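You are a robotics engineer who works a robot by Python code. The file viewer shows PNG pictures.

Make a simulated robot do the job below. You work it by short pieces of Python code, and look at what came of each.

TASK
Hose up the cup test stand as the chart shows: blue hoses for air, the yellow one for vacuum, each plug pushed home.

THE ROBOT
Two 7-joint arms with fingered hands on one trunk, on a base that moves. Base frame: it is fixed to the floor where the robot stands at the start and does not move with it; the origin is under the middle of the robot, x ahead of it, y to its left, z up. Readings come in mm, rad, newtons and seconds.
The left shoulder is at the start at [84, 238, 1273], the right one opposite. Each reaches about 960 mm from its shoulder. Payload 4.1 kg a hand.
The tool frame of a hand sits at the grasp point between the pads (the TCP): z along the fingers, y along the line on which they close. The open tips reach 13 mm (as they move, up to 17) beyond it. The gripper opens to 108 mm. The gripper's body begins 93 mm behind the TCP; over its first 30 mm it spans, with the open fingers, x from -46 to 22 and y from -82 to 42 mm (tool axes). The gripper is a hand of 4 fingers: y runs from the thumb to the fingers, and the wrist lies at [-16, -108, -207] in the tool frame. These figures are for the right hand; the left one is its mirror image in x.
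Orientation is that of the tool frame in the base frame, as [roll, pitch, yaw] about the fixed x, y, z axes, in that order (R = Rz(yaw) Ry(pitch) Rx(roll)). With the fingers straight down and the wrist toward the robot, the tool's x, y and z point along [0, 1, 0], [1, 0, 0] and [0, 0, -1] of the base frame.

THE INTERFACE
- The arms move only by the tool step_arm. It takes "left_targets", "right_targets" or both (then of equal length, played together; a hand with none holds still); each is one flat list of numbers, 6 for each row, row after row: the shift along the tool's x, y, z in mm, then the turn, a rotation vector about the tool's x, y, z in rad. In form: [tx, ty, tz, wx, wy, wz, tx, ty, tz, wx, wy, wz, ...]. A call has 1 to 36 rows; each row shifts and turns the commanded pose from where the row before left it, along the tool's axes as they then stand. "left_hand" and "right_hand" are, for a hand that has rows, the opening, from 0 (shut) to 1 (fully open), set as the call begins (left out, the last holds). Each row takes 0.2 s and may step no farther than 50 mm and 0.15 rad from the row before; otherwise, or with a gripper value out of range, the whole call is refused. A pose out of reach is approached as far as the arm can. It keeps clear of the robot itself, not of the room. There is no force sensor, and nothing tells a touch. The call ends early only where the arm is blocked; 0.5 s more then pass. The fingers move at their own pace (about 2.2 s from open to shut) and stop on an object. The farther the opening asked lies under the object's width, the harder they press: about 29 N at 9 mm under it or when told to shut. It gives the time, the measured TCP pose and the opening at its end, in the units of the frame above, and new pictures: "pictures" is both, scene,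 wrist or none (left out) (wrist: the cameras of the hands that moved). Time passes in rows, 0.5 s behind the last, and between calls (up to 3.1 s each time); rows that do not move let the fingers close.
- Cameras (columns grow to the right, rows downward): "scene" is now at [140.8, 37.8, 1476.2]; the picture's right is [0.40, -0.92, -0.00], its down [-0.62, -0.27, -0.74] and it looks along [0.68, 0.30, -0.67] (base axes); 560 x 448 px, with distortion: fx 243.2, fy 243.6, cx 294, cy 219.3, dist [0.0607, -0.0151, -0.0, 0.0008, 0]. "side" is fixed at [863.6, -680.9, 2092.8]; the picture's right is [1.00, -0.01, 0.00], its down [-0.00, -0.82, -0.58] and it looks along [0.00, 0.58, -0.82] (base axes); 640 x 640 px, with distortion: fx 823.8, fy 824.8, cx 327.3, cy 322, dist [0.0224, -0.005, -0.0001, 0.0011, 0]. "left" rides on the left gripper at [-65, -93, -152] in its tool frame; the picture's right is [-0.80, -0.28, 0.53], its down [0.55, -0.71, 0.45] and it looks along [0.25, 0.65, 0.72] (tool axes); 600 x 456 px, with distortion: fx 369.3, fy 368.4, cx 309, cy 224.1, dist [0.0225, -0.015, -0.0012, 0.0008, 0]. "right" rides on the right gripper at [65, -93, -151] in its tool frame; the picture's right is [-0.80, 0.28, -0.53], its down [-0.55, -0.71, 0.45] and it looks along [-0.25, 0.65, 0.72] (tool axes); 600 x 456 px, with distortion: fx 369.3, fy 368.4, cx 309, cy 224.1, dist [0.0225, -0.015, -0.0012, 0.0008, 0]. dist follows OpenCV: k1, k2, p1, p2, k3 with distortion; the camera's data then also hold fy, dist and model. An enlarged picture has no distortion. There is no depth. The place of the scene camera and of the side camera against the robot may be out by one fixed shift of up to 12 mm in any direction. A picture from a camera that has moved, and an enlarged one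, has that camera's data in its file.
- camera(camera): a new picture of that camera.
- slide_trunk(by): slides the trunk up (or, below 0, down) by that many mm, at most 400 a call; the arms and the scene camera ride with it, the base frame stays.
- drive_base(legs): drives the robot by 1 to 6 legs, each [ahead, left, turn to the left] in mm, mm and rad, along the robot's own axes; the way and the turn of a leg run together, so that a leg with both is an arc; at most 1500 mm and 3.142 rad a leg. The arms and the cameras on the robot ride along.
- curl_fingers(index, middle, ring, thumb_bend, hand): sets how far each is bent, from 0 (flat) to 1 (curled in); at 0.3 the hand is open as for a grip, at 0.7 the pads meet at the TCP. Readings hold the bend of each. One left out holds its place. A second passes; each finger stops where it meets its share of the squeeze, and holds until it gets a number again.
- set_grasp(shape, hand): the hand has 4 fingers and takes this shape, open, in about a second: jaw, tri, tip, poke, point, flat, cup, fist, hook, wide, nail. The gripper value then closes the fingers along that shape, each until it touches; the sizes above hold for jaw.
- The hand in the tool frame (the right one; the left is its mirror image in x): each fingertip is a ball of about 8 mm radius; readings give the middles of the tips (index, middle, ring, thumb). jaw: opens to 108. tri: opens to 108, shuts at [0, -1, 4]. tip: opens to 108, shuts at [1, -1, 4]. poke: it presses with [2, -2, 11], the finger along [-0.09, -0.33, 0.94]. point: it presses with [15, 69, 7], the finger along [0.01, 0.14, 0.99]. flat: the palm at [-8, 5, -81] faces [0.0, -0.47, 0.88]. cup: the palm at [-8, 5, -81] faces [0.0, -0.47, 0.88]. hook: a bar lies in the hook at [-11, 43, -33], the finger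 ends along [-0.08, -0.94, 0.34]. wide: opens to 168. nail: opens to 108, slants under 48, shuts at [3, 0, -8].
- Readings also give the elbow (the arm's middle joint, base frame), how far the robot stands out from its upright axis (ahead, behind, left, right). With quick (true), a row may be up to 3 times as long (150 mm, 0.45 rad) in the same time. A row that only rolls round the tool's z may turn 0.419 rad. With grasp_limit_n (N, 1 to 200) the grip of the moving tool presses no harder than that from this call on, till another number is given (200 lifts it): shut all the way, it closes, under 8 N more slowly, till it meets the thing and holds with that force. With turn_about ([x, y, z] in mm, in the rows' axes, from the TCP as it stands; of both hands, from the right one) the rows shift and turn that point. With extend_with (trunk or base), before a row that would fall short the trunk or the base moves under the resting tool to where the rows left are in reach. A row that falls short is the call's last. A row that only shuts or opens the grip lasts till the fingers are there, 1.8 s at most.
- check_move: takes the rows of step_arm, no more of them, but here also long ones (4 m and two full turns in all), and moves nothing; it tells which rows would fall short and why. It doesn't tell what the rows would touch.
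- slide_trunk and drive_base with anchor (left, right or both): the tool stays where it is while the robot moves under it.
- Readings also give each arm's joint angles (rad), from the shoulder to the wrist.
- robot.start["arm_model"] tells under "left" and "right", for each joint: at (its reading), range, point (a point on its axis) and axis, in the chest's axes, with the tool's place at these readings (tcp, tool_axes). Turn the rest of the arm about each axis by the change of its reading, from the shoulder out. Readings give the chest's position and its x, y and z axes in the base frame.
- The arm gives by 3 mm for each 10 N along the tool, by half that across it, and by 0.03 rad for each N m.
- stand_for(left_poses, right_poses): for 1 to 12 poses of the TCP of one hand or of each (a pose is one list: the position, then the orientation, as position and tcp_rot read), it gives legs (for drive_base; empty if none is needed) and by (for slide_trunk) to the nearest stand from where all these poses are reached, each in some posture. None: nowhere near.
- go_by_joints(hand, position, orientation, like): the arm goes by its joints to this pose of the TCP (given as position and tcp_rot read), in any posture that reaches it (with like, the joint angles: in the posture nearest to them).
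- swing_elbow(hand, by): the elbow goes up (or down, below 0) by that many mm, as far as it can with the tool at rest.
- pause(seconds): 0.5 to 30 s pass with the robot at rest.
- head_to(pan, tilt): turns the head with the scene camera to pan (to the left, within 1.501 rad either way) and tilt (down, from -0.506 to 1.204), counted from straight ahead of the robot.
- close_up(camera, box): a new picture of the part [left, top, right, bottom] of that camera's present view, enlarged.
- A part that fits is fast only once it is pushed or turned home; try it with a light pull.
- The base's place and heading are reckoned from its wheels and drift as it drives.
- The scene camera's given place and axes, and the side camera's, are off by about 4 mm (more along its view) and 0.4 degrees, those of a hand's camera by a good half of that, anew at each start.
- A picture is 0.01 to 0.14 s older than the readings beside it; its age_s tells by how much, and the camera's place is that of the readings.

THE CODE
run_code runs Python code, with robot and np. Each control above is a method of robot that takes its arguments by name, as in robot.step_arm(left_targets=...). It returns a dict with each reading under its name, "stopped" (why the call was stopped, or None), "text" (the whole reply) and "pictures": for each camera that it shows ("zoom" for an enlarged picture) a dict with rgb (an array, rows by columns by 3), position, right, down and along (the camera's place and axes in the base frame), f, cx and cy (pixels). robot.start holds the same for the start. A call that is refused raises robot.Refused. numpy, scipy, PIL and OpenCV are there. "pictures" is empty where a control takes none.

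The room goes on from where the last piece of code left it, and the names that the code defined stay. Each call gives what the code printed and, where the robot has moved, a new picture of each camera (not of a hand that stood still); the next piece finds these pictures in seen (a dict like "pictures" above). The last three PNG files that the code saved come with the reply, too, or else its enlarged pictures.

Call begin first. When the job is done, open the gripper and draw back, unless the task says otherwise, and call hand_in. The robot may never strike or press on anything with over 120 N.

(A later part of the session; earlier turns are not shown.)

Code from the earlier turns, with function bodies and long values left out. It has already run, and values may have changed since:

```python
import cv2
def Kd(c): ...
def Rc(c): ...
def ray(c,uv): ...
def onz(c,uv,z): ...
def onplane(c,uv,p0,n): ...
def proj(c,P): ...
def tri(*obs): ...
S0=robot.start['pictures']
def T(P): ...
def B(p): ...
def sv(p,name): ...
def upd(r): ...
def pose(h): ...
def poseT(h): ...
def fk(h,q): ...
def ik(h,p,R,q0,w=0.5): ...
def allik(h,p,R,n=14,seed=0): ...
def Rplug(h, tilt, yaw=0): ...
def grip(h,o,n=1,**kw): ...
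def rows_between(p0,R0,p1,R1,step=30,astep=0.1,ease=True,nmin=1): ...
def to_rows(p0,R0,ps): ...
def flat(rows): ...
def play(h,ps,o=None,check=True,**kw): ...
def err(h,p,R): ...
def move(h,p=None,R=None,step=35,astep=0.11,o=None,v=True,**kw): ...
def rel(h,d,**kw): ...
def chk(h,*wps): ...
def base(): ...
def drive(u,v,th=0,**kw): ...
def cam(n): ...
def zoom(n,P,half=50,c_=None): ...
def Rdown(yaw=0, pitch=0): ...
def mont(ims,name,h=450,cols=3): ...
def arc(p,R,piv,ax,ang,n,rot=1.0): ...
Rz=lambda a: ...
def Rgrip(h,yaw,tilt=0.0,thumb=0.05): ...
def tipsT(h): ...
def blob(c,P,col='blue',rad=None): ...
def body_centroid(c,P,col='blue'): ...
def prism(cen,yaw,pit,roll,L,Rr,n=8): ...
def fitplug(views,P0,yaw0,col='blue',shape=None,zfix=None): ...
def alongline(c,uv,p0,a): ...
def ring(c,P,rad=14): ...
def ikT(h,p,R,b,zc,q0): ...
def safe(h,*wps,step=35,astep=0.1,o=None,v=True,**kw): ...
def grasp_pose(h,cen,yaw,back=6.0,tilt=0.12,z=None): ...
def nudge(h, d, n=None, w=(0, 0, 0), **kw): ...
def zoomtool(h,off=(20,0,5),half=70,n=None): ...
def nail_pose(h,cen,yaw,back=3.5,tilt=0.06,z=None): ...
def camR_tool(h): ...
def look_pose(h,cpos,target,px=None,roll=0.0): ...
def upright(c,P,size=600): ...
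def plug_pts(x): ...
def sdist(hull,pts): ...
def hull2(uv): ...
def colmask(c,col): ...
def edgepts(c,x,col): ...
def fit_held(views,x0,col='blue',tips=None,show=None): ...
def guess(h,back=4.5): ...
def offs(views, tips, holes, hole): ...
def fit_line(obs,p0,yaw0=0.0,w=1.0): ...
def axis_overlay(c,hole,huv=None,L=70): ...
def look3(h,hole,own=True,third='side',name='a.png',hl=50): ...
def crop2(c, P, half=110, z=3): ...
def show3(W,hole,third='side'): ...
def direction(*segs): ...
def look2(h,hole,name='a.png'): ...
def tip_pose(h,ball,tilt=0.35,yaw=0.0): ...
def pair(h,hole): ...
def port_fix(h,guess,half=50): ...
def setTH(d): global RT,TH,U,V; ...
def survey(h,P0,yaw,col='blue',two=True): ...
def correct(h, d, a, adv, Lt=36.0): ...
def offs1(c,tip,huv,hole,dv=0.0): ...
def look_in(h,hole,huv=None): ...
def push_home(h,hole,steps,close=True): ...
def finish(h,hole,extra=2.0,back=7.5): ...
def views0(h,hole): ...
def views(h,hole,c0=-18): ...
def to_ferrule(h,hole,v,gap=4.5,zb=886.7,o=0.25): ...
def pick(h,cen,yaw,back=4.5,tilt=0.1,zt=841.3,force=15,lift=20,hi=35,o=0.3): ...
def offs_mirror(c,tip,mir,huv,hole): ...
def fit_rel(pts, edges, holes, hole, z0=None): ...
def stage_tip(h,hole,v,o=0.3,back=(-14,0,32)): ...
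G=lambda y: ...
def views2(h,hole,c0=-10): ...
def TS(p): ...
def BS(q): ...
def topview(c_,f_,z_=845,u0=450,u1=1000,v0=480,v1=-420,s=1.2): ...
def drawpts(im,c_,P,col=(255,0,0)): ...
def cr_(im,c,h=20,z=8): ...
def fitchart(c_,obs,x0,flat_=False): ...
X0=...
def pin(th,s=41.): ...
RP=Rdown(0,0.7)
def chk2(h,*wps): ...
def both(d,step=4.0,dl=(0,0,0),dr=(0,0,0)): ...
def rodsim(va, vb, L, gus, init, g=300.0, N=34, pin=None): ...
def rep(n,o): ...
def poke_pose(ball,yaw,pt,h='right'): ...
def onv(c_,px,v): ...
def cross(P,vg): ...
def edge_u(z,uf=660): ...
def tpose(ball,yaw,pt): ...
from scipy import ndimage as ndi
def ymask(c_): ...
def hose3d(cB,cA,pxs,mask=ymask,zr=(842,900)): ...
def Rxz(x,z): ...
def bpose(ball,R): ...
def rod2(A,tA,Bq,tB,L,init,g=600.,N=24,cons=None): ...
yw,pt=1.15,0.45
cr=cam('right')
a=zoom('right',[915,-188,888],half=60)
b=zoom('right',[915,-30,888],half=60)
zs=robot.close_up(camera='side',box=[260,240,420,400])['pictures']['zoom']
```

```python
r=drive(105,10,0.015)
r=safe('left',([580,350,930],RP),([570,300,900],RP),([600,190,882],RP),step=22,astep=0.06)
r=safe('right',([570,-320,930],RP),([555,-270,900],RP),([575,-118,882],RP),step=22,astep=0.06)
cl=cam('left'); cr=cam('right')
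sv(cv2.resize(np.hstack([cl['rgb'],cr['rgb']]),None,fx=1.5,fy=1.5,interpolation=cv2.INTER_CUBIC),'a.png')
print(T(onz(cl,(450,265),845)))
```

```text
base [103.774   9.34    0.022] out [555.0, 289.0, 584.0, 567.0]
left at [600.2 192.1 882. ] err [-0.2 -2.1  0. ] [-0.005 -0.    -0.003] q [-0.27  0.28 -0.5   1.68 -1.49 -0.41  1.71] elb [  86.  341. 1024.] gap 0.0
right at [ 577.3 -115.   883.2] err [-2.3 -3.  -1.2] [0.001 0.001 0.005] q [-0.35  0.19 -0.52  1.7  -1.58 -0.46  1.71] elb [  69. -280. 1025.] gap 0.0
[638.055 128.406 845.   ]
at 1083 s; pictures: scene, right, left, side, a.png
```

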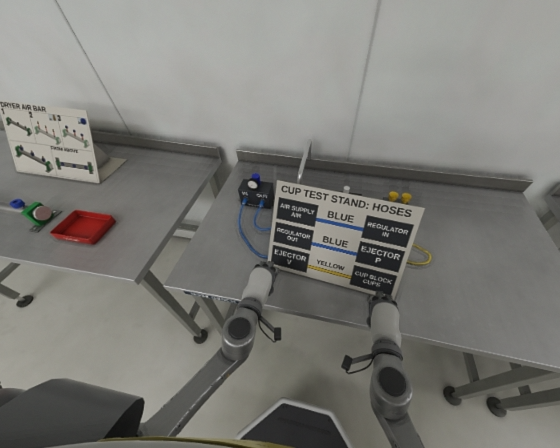

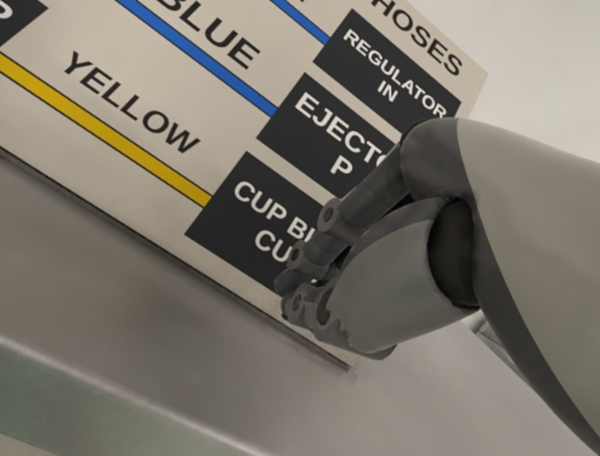

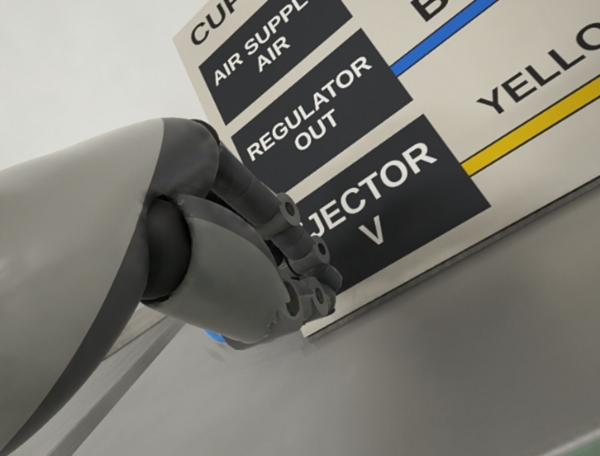

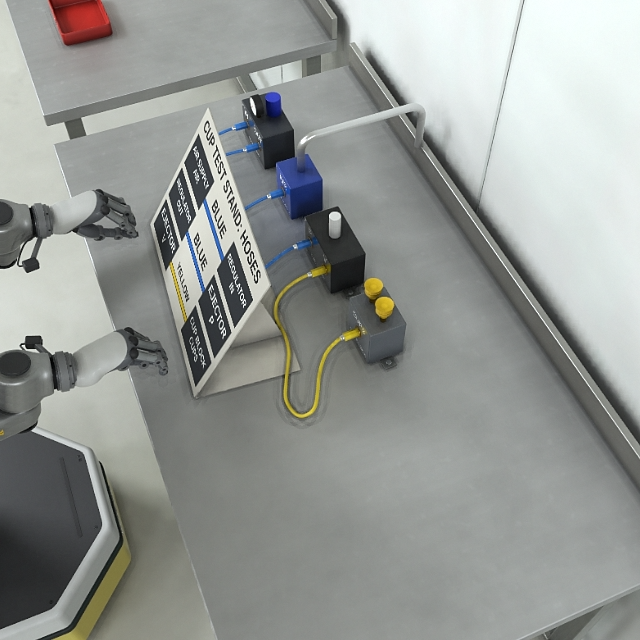

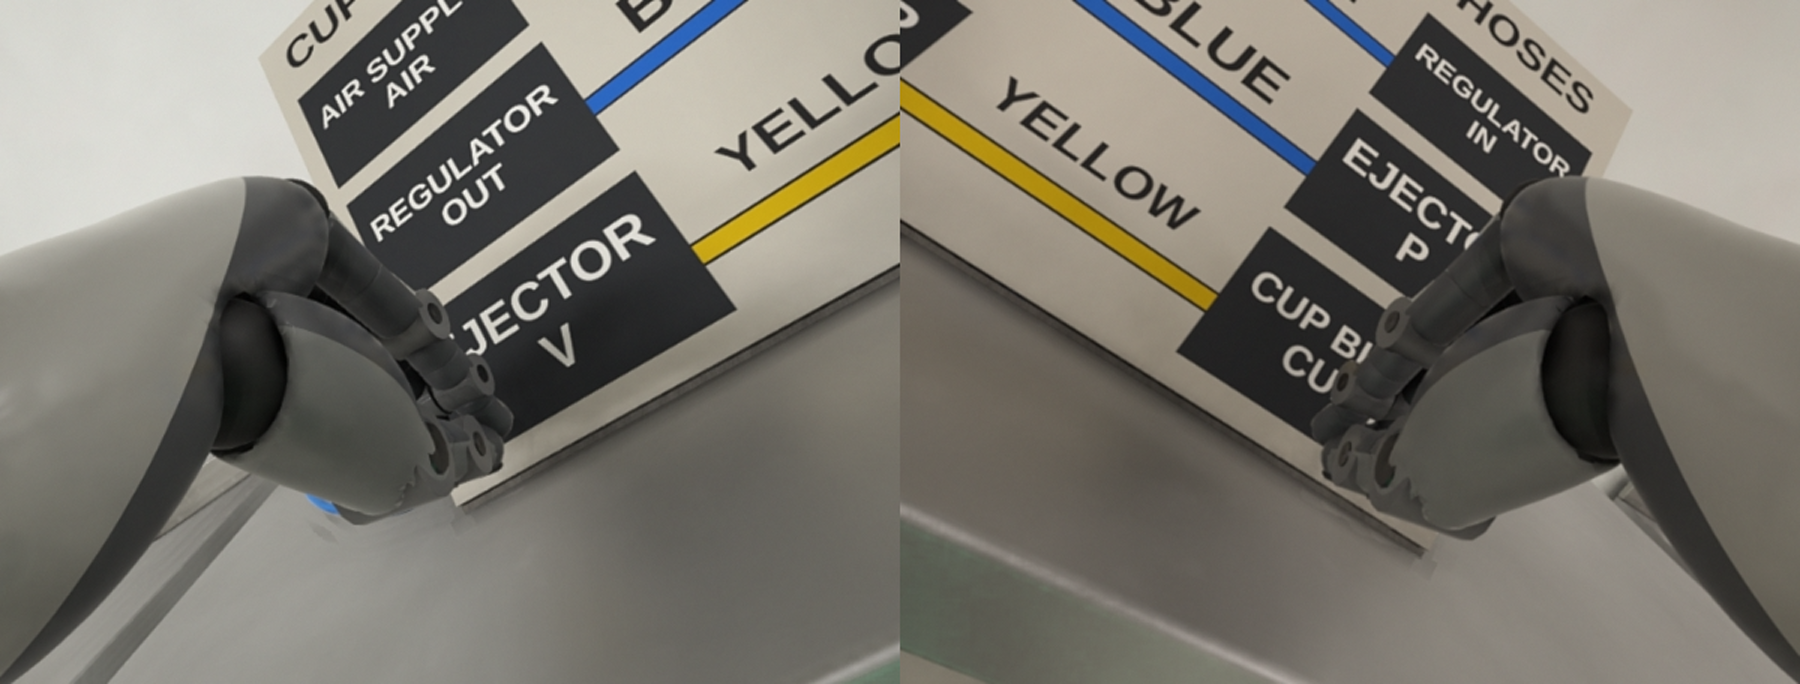

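```python
pl,_=poseT('left'); pr,_=poseT('right')
both([0,0,0],step=7,dl=np.array([630,180,874])-pl,dr=np.array([608,-122,874])-pr)
both([0,0,0],step=2.5,dl=(8,0,0),dr=(36,1,0))
both([18,0,0],step=2)
sv(topview(cam('side'),BS,z_=843,v0=330,v1=-420),'b.png')
zc=robot.close_up(camera='side',box=[130,90,470,430])['pictures']['zoom']; sv(zc['rgb'],'a.png')
```

```text
[630.4 178.1 872.6] [ 605.  -125.6  872.2] None
[638.5 178.8 873.9] [ 640.8 -123.8  874.6] None
[656.7 179.3 874.3] [ 659.6 -123.4  873.3] None
at 1092 s; pictures: scene, right, left, side, b.png, a.png
```

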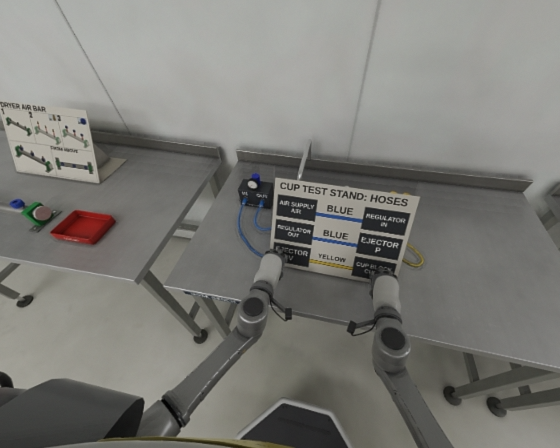

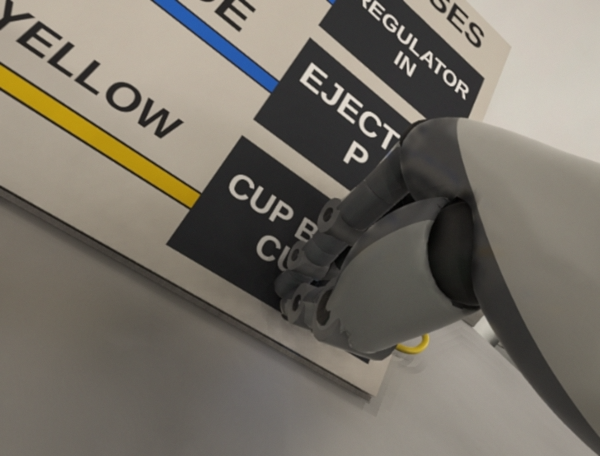

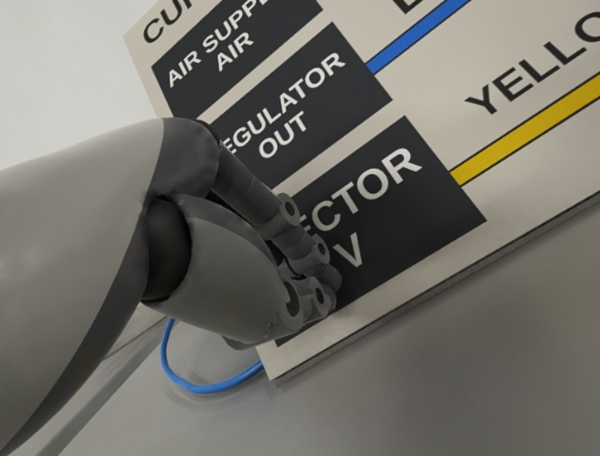

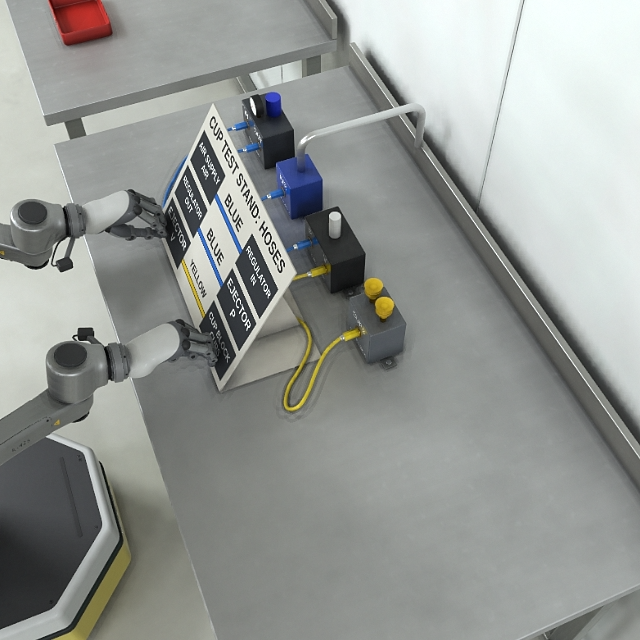

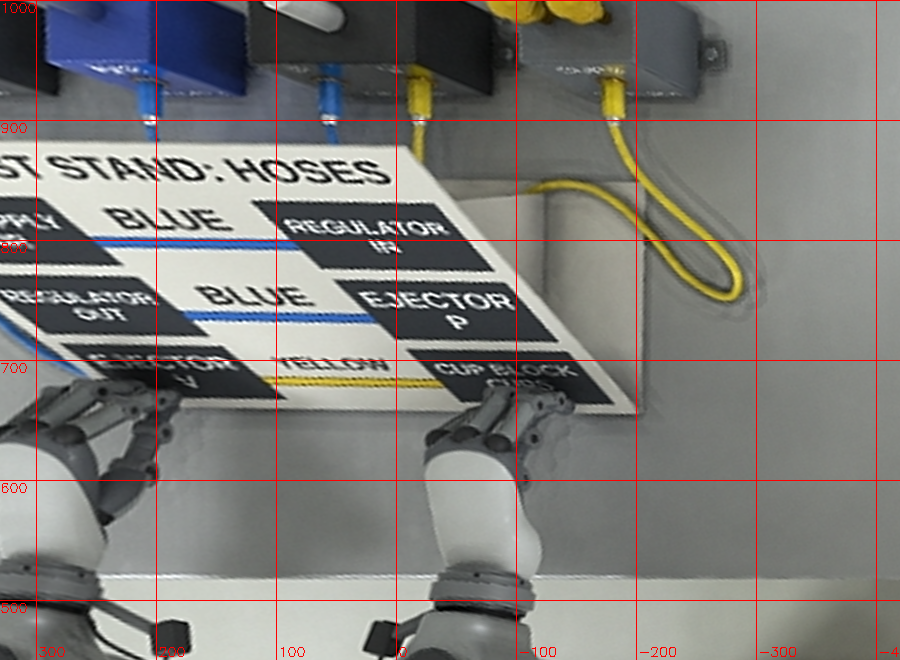

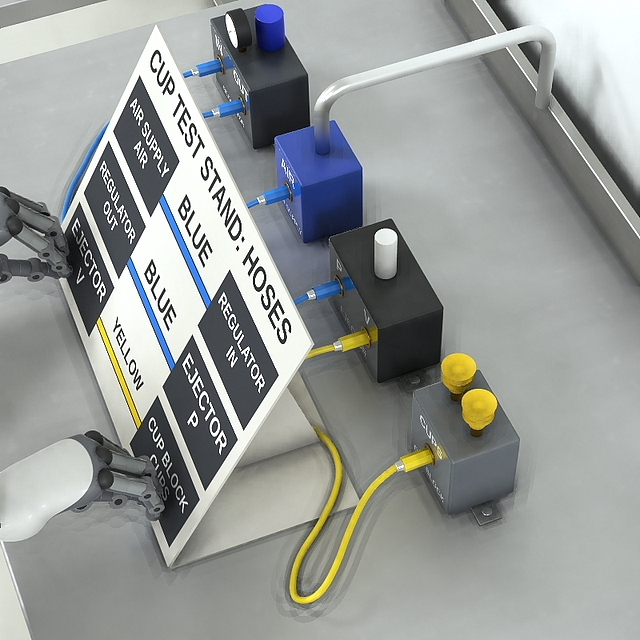

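```python
def chartpos():
    # front edge of the chart in the side camera's top view, by its bright face, at two places between the hands and at its right end
    c_=robot.close_up(camera='side',box=[140,190,360,410])['pictures']['zoom']; g_=cv2.cvtColor(np.ascontiguousarray(c_['rgb']),cv2.COLOR_RGB2GRAY).astype(float); out=[]
    for v in (-185,-30,70):
        us=np.arange(590,700,0.25); uv=proj(c_,np.array([BS([u,v,844]) for u in us])); s=ndi.map_coordinates(g_,[uv[:,1],uv[:,0]],order=1)
        k=np.argmax(s>205); out.append(us[k])
    return np.array(out)
print('start',chartpos())
both([11,0,0],step=1.5,dr=(2,0,0)); print(chartpos())
r=upd(robot.pause(seconds=20)); print(chartpos())
zc=robot.close_up(camera='side',box=[130,90,470,430])['pictures']['zoom']; sv(zc['rgb'],'a.png')
for k in range(4):
    both([-3,0,0],step=1); r=upd(robot.pause(seconds=1.5)); print(k,chartpos())
```

```text
start [590.   676.75 660.25]
[666.1 179.4 873.6] [ 670.9 -122.3  873.4] None
[674.25 594.75 670.75]
[676.5  596.5  674.75]
[662.9 177.7 873.2] [ 669.5 -122.4  872.7] None
0 [667. 596. 674.]
[661.2 177.2 872.4] [ 665.9 -123.1  874.3] None
1 [663.   622.25 671.  ]
[657.9 178.3 872.5] [ 663.8 -122.8  873.8] None
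2 [663.   683.75 671.  ]
[655.4 177.7 871.7] [ 660.6 -122.8  872.4] None
3 [663.   615.75 671.  ]
at 1124 s; pictures: scene, side, a.png
```

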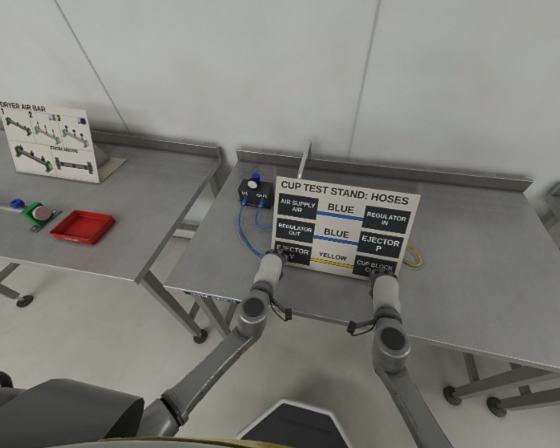

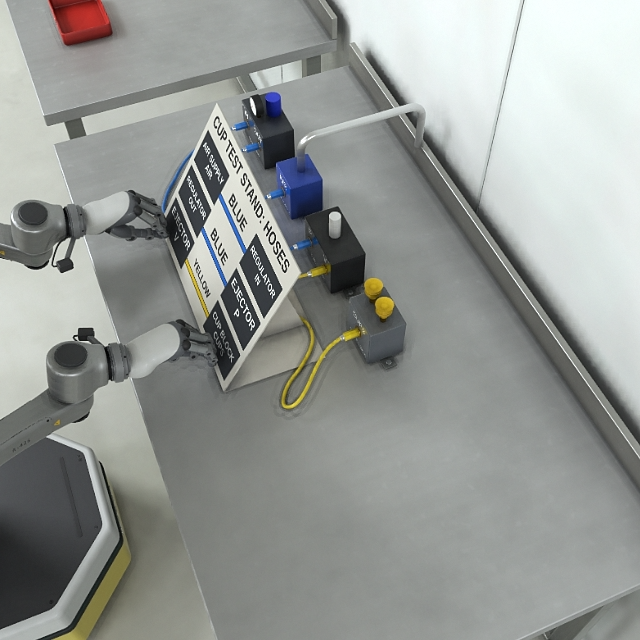

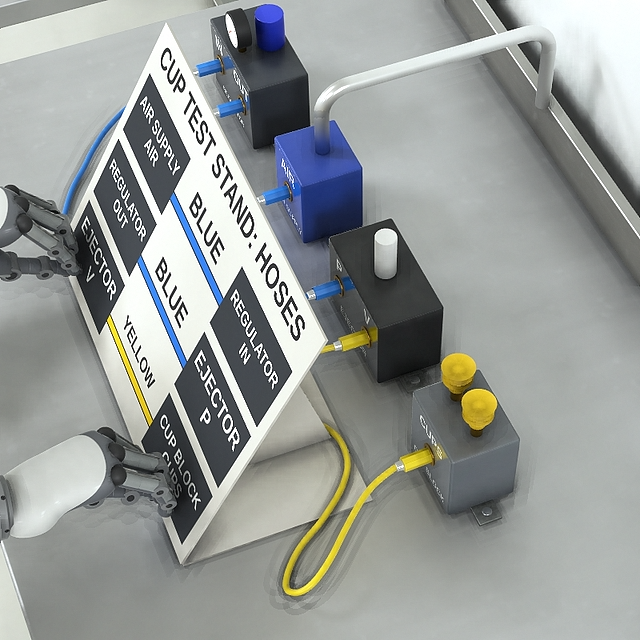

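```python
both([-8,0,0],step=2); r=upd(robot.pause(seconds=8))
a=topview(cam('side'),BS,z_=843,v0=330,v1=-330)
both([-50,0,10],step=6); r=upd(robot.pause(seconds=20))
b=topview(cam('side'),BS,z_=843,v0=330,v1=-330)
sv(np.hstack([a,b]),'b.png')
zc=robot.close_up(camera='side',box=[130,90,470,430])['pictures']['zoom']; sv(zc['rgb'],'a.png')
```

```text
[646.4 179.7 872.7] [ 652.3 -123.   873.7] None
[598.4 177.4 881.2] [ 603.2 -122.8  881.9] None
at 1156 s; pictures: scene, right, left, side, b.png, a.png
```

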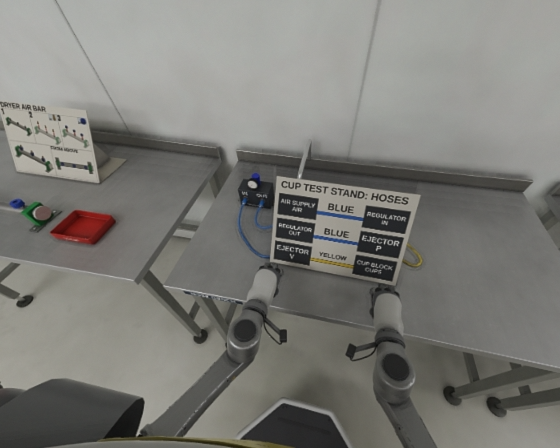

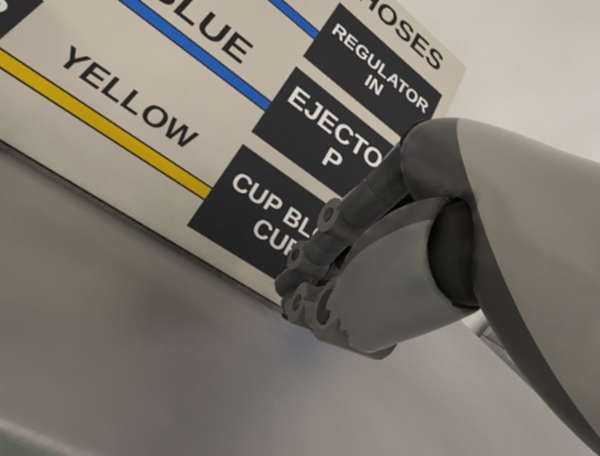

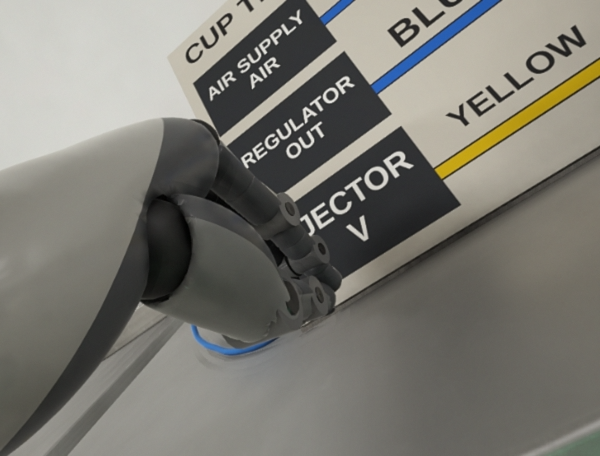

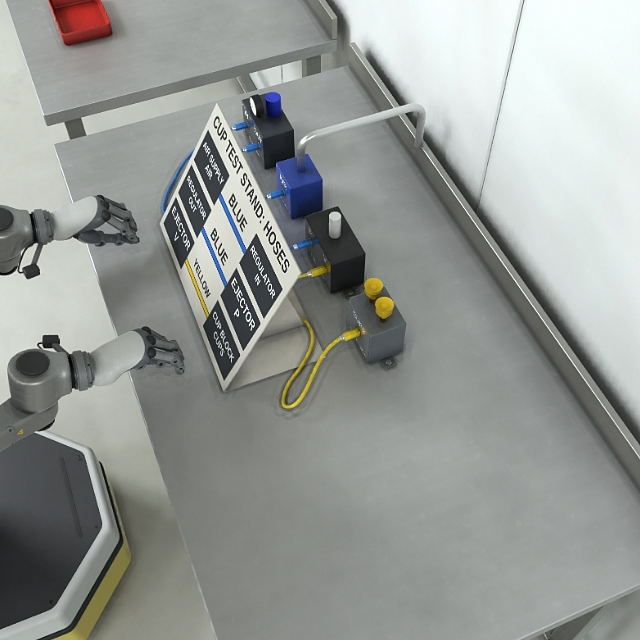

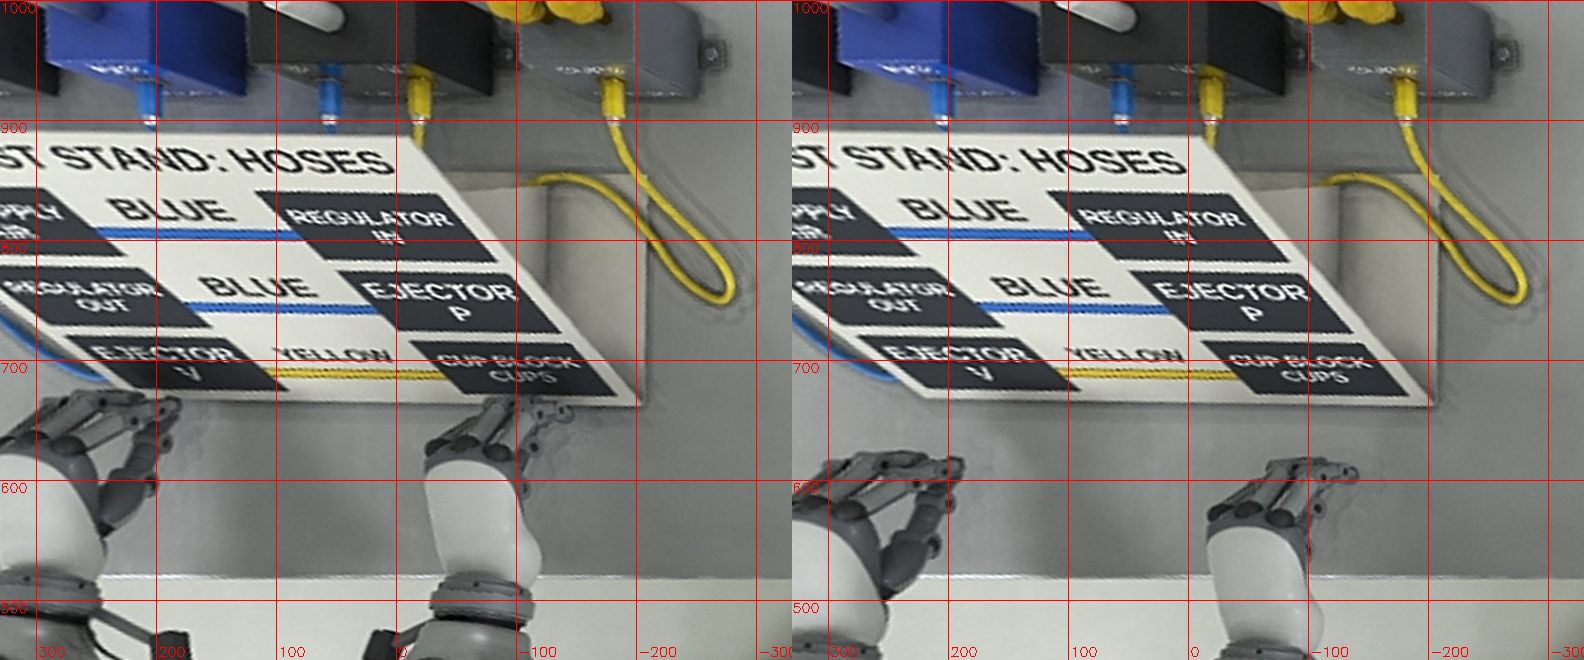

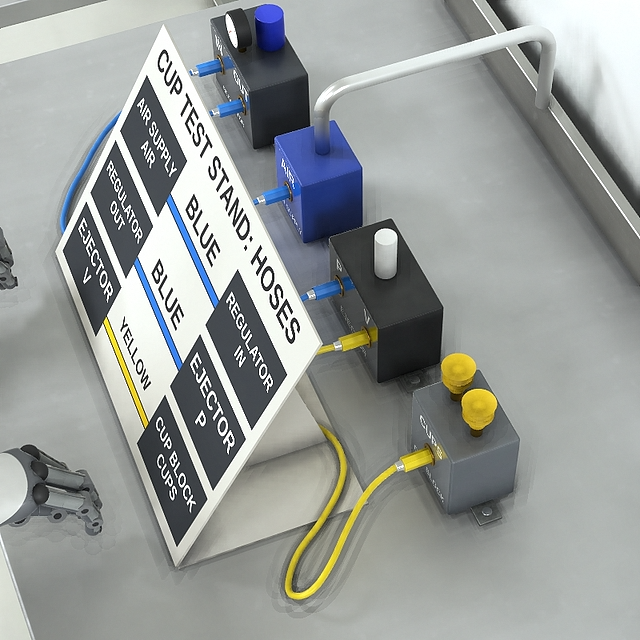

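```python
r=safe('left',([570,220,905],RP),([580,360,945],RP),([640,430,990],Rdown(-0.3,0.65)),step=22,astep=0.06)
r=safe('right',([570,-170,905],RP),([580,-340,945],RP),([640,-400,990],Rdown(0.4,0.65)),step=22,astep=0.06)
r=drive(180,10,0.015)
cA=cam('right')
r=safe('right',([790,-400,990],Rdown(1.0,0.55)),([865,-350,985],Rdown(1.3,0.45)),step=22,astep=0.06)
r=safe('left',([790,450,1000],Rdown(-1.0,0.55)),([840,420,1010],Rdown(-1.3,0.4)),step=22,astep=0.06)
cl=cam('left'); cr=cam('right')
sv(cv2.resize(np.hstack([cl['rgb'],cr['rgb']]),None,fx=1.5,fy=1.5,interpolation=cv2.INTER_CUBIC),'a.png')
sv(cv2.resize(cA['rgb'],None,fx=1.5,fy=1.5,interpolation=cv2.INTER_CUBIC),'b.png')
```

```text
left at [639.1 430.8 990.6] err [ 0.9 -0.8 -0.6] [ 0.007  0.003 -0.002] q [-0.23  0.8  -0.11  1.68 -1.03  0.23  1.75] elb [ 109.  524. 1122.] gap 0.0
right at [ 639.3 -400.3  991.3] err [ 0.7  0.3 -1.3] [-0.     0.003  0.002] q [-0.27  0.72  0.04  1.65 -1.12  0.44  1.76] elb [ 119. -479. 1108.] gap 0.0
base [179.176  10.221   0.024] out [573.0, 289.0, 588.0, 587.0]
right at [ 866.9 -348.4  985.4] err [-1.9 -1.6 -0.4] [0.001 0.003 0.002] q [ 0.67  0.75 -0.44  0.53 -1.04  1.44  1.26] elb [ 516. -445. 1196.] gap 0.0
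left at [ 840.2  419.4 1011.7] err [-0.2  0.6 -1.7] [ 0.002  0.    -0.001] q [ 0.69  0.84 -0.55  0.61 -0.98  1.45  1.3 ] elb [ 488.  506. 1216.] gap 0.0
at 1178 s; pictures: scene, right, left, side, a.png, b.png
```

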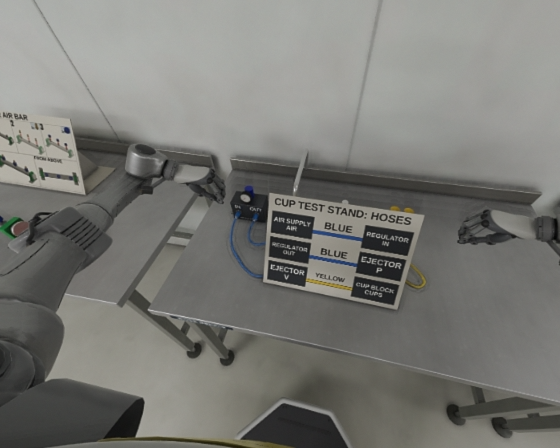

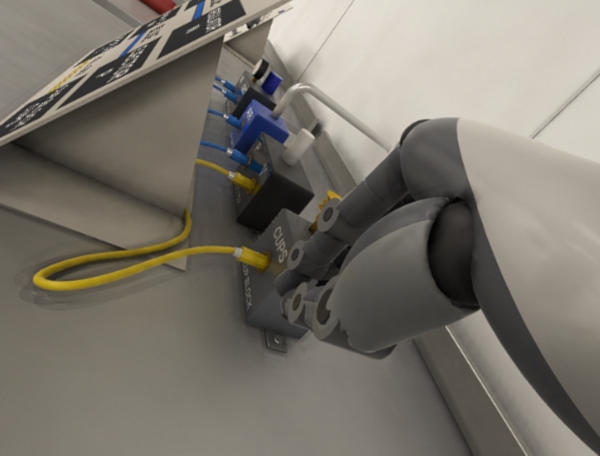

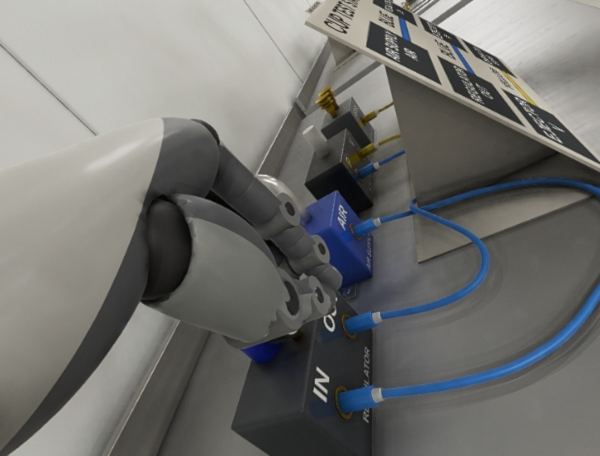

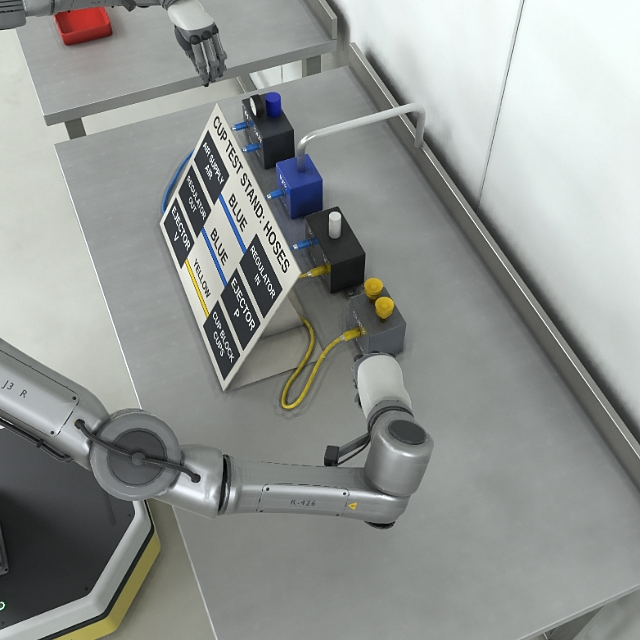

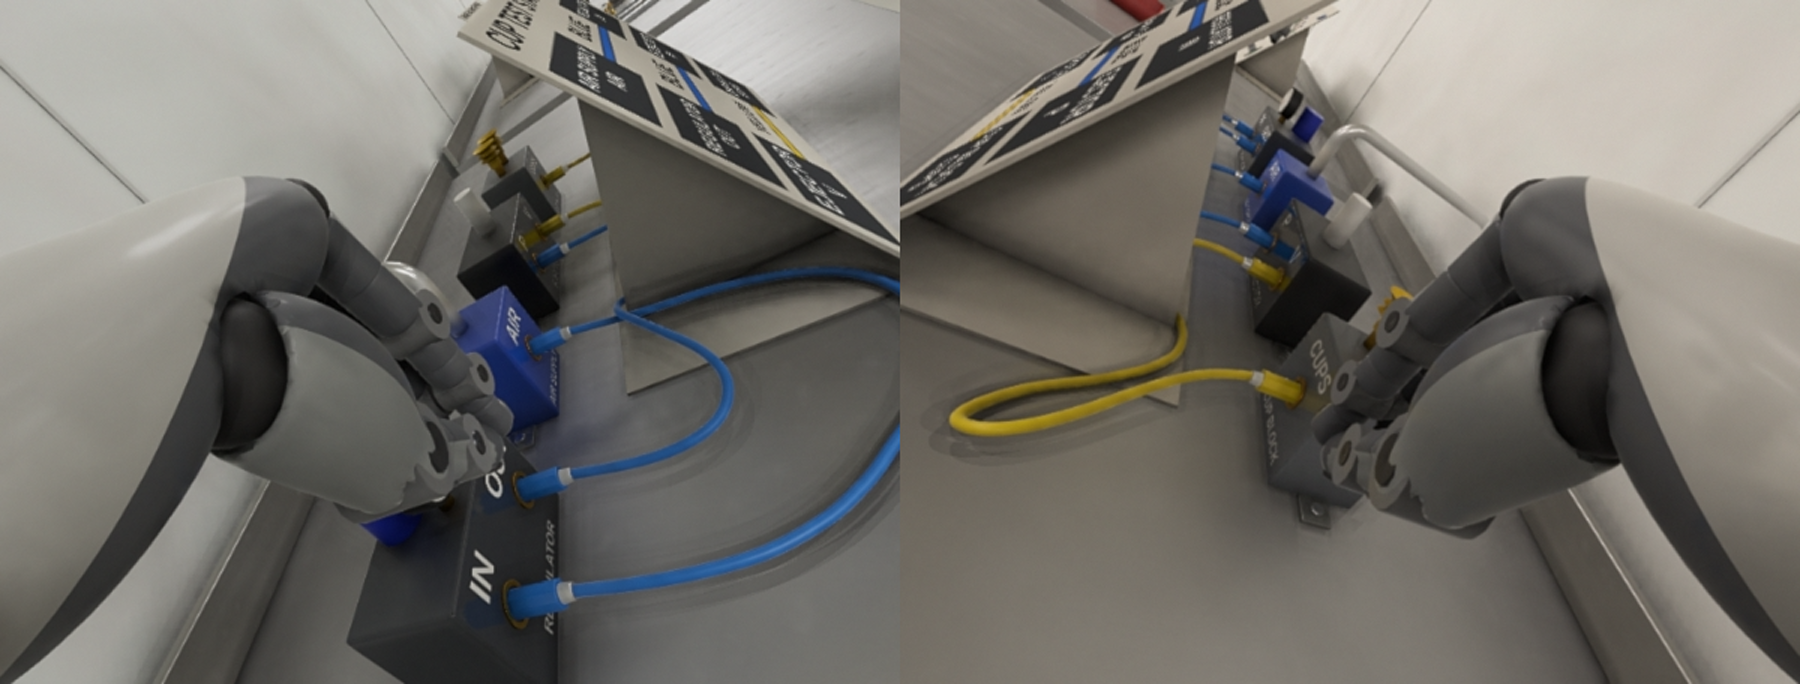

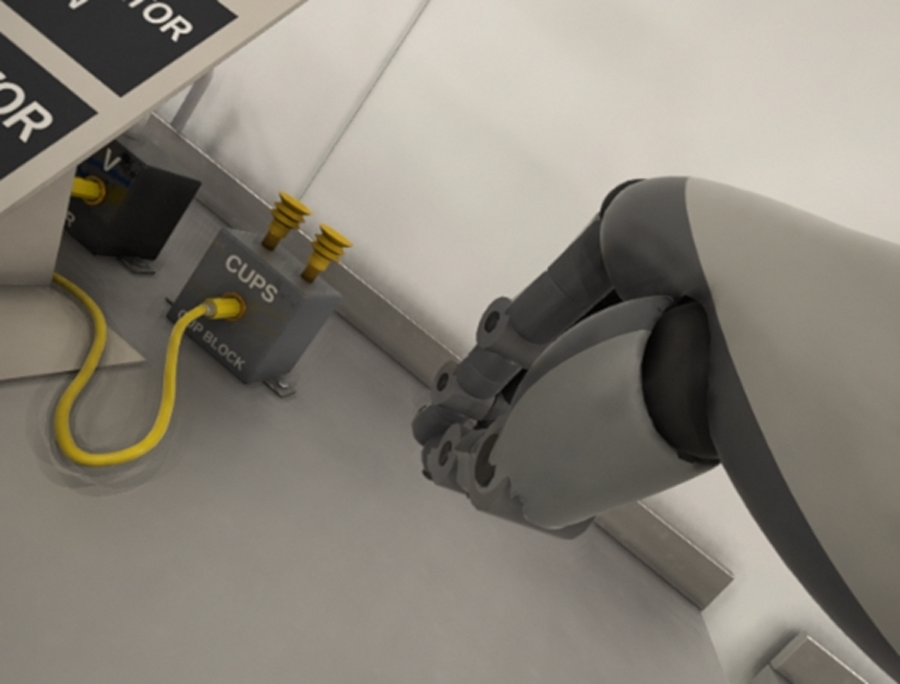

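```python
def zpx(n,px,h=50):
    x,y=px; return robot.close_up(camera=n,box=[int(x-h),int(y-h*0.76),int(x+h),int(y+h*0.76)])['pictures']['zoom']['rgb'][:450]
top=np.hstack([zpx('left',(355,400)),zpx('left',(358,324)),zpx('left',(364,228))])
bot=np.hstack([zpx('right',(246,163)),zpx('right',(247,185)),zpx('right',(257,260))])
sv(np.vstack([top,bot]),'a.png')
s1=robot.close_up(camera='side',box=[210,90,330,210])['pictures']['zoom']['rgb']; s2=robot.close_up(camera='side',box=[275,225,395,345])['pictures']['zoom']['rgb']
sv(np.hstack([s1,s2]),'b.png')
```

```text
at 1178 s; pictures: a.png, b.png
```

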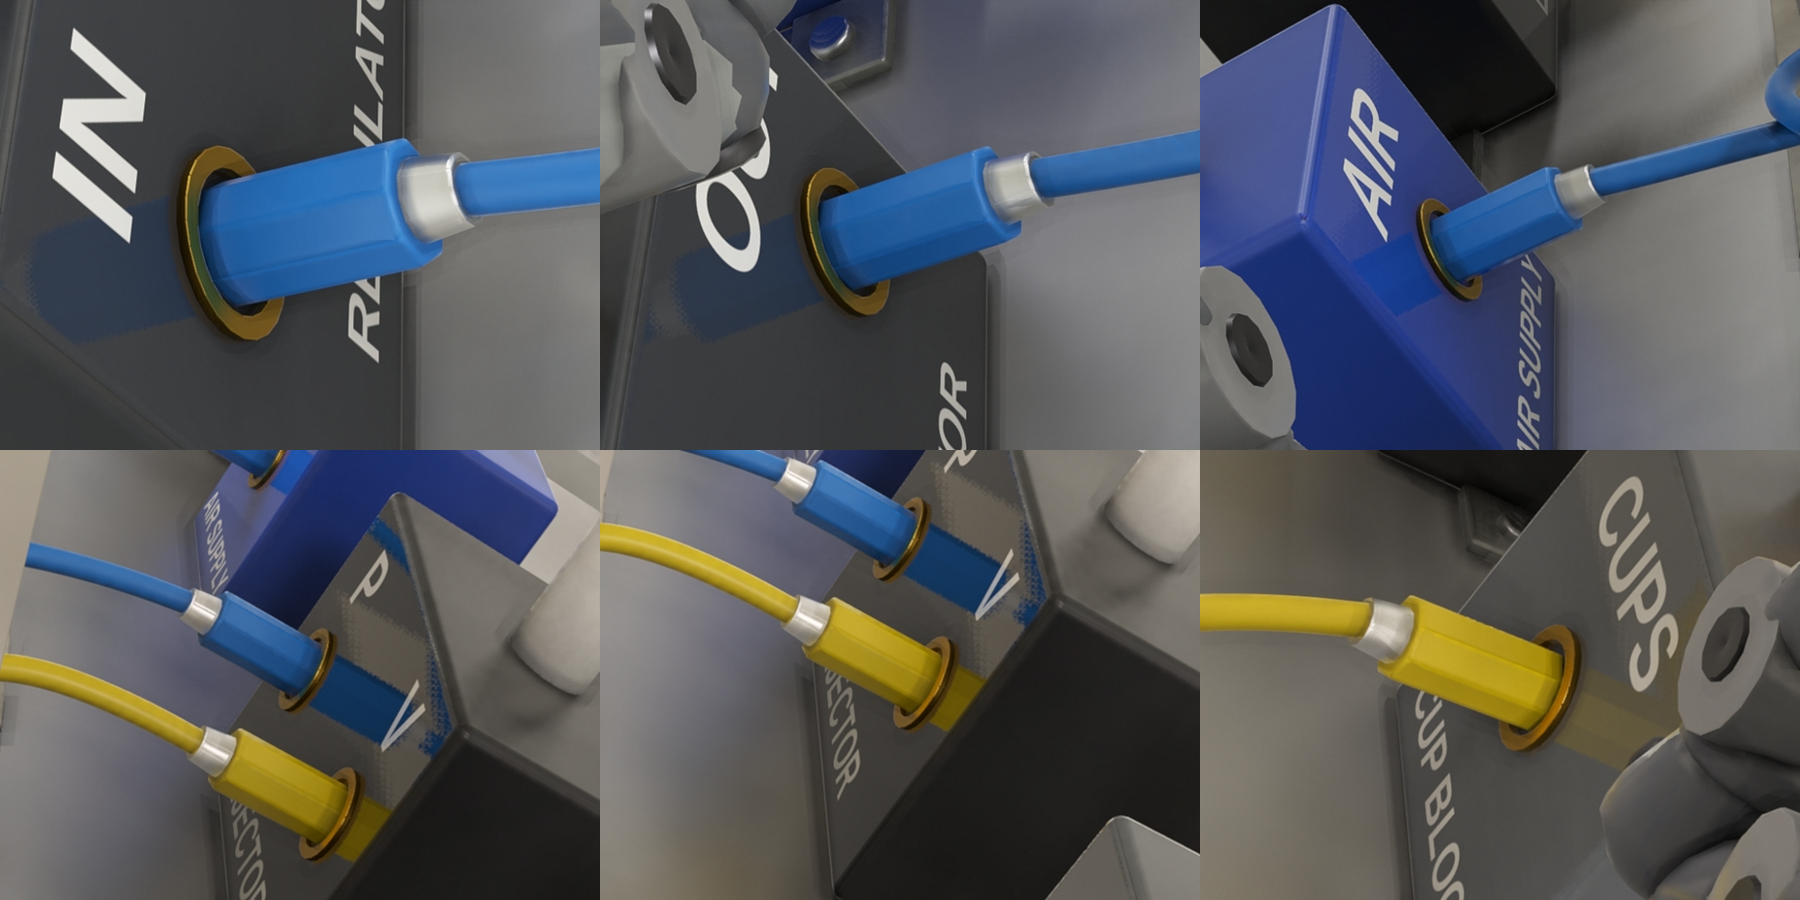

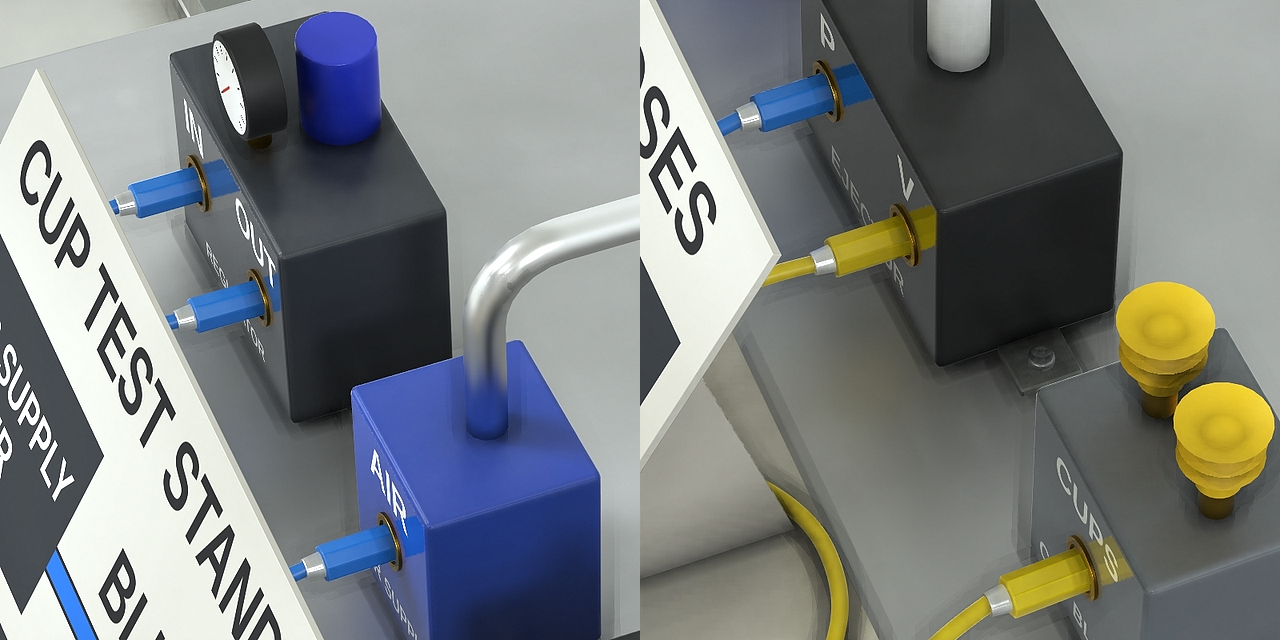

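```python
r=safe('right',([800,-410,1030],Rdown(1.0,0.55)),([690,-420,1080],Rdown(0.4,0.6)),step=25,astep=0.07)
r=safe('left',([790,460,1040],Rdown(-1.0,0.55)),([690,440,1080],Rdown(-0.3,0.6)),step=25,astep=0.07)
for h in ('left','right'): r=grip(h,1.0,grasp_limit_n=200)
r=drive(20,10,0.024)
r=upd(robot.pause(seconds=30))
print(r['left_finger_gap'],r['right_finger_gap'],poseT('left')[0],poseT('right')[0])
sd=cam('side')
sv(np.hstack([cr_(sd['rgb'],c) for c in [(322,358),(224,391),(301,272),(218,102),(161,222)]]),'c.png')
sv(np.hstack([topview(S0['side'],BS,z_=843,v0=330,v1=-330),topview(sd,BS,z_=843,v0=330,v1=-330)]),'b.png')
XF=fitchart(sd,{'frontR':(223.6,391),'topR':(301,272),'topL':(217.6,101.5),'frontL':(160.5,221.5)},[665,7,841,0,0,0],True)
print('shift',XF[:2]-X0[:2],np.linalg.norm(XF[:2]-X0[:2]),'turn deg',np.degrees(XF[5]-X0[5]))
```

```text
right at [ 689.7 -422.6 1079.7] err [0.3 2.6 0.3] [-0.001 -0.008 -0.003] q [-0.39  1.    0.12  1.84 -1.15  0.38  2.07] elb [ 172. -550. 1201.] gap 0.0
left at [ 690.9  439.8 1077.1] err [-0.9  0.2  2.9] [-0.    -0.004 -0.004] q [-0.33  1.19 -0.13  1.9  -1.08  0.06  2.13] elb [ 182.  605. 1249.] gap 0.0
base [18.516 14.292  0.029] out [589.0, 289.0, 667.0, 648.0]
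105.8 105.5 [ 526.929  443.707 1077.1  ] [ 532.726 -419.008 1081.1  ]
front centre [667.6   7.5 841. ] rotvec [ 0.    -0.    -0.021] res [-0.5 -0.9 -0.3 -1.1  0.5  0.8  0.4  2.   0.1  0.1 -0. ]
shift [-22.365 -14.621] 26.72018914517899 turn deg -1.3182703715323922
at 1222 s; pictures: scene, right, left, side, c.png, b.png
```

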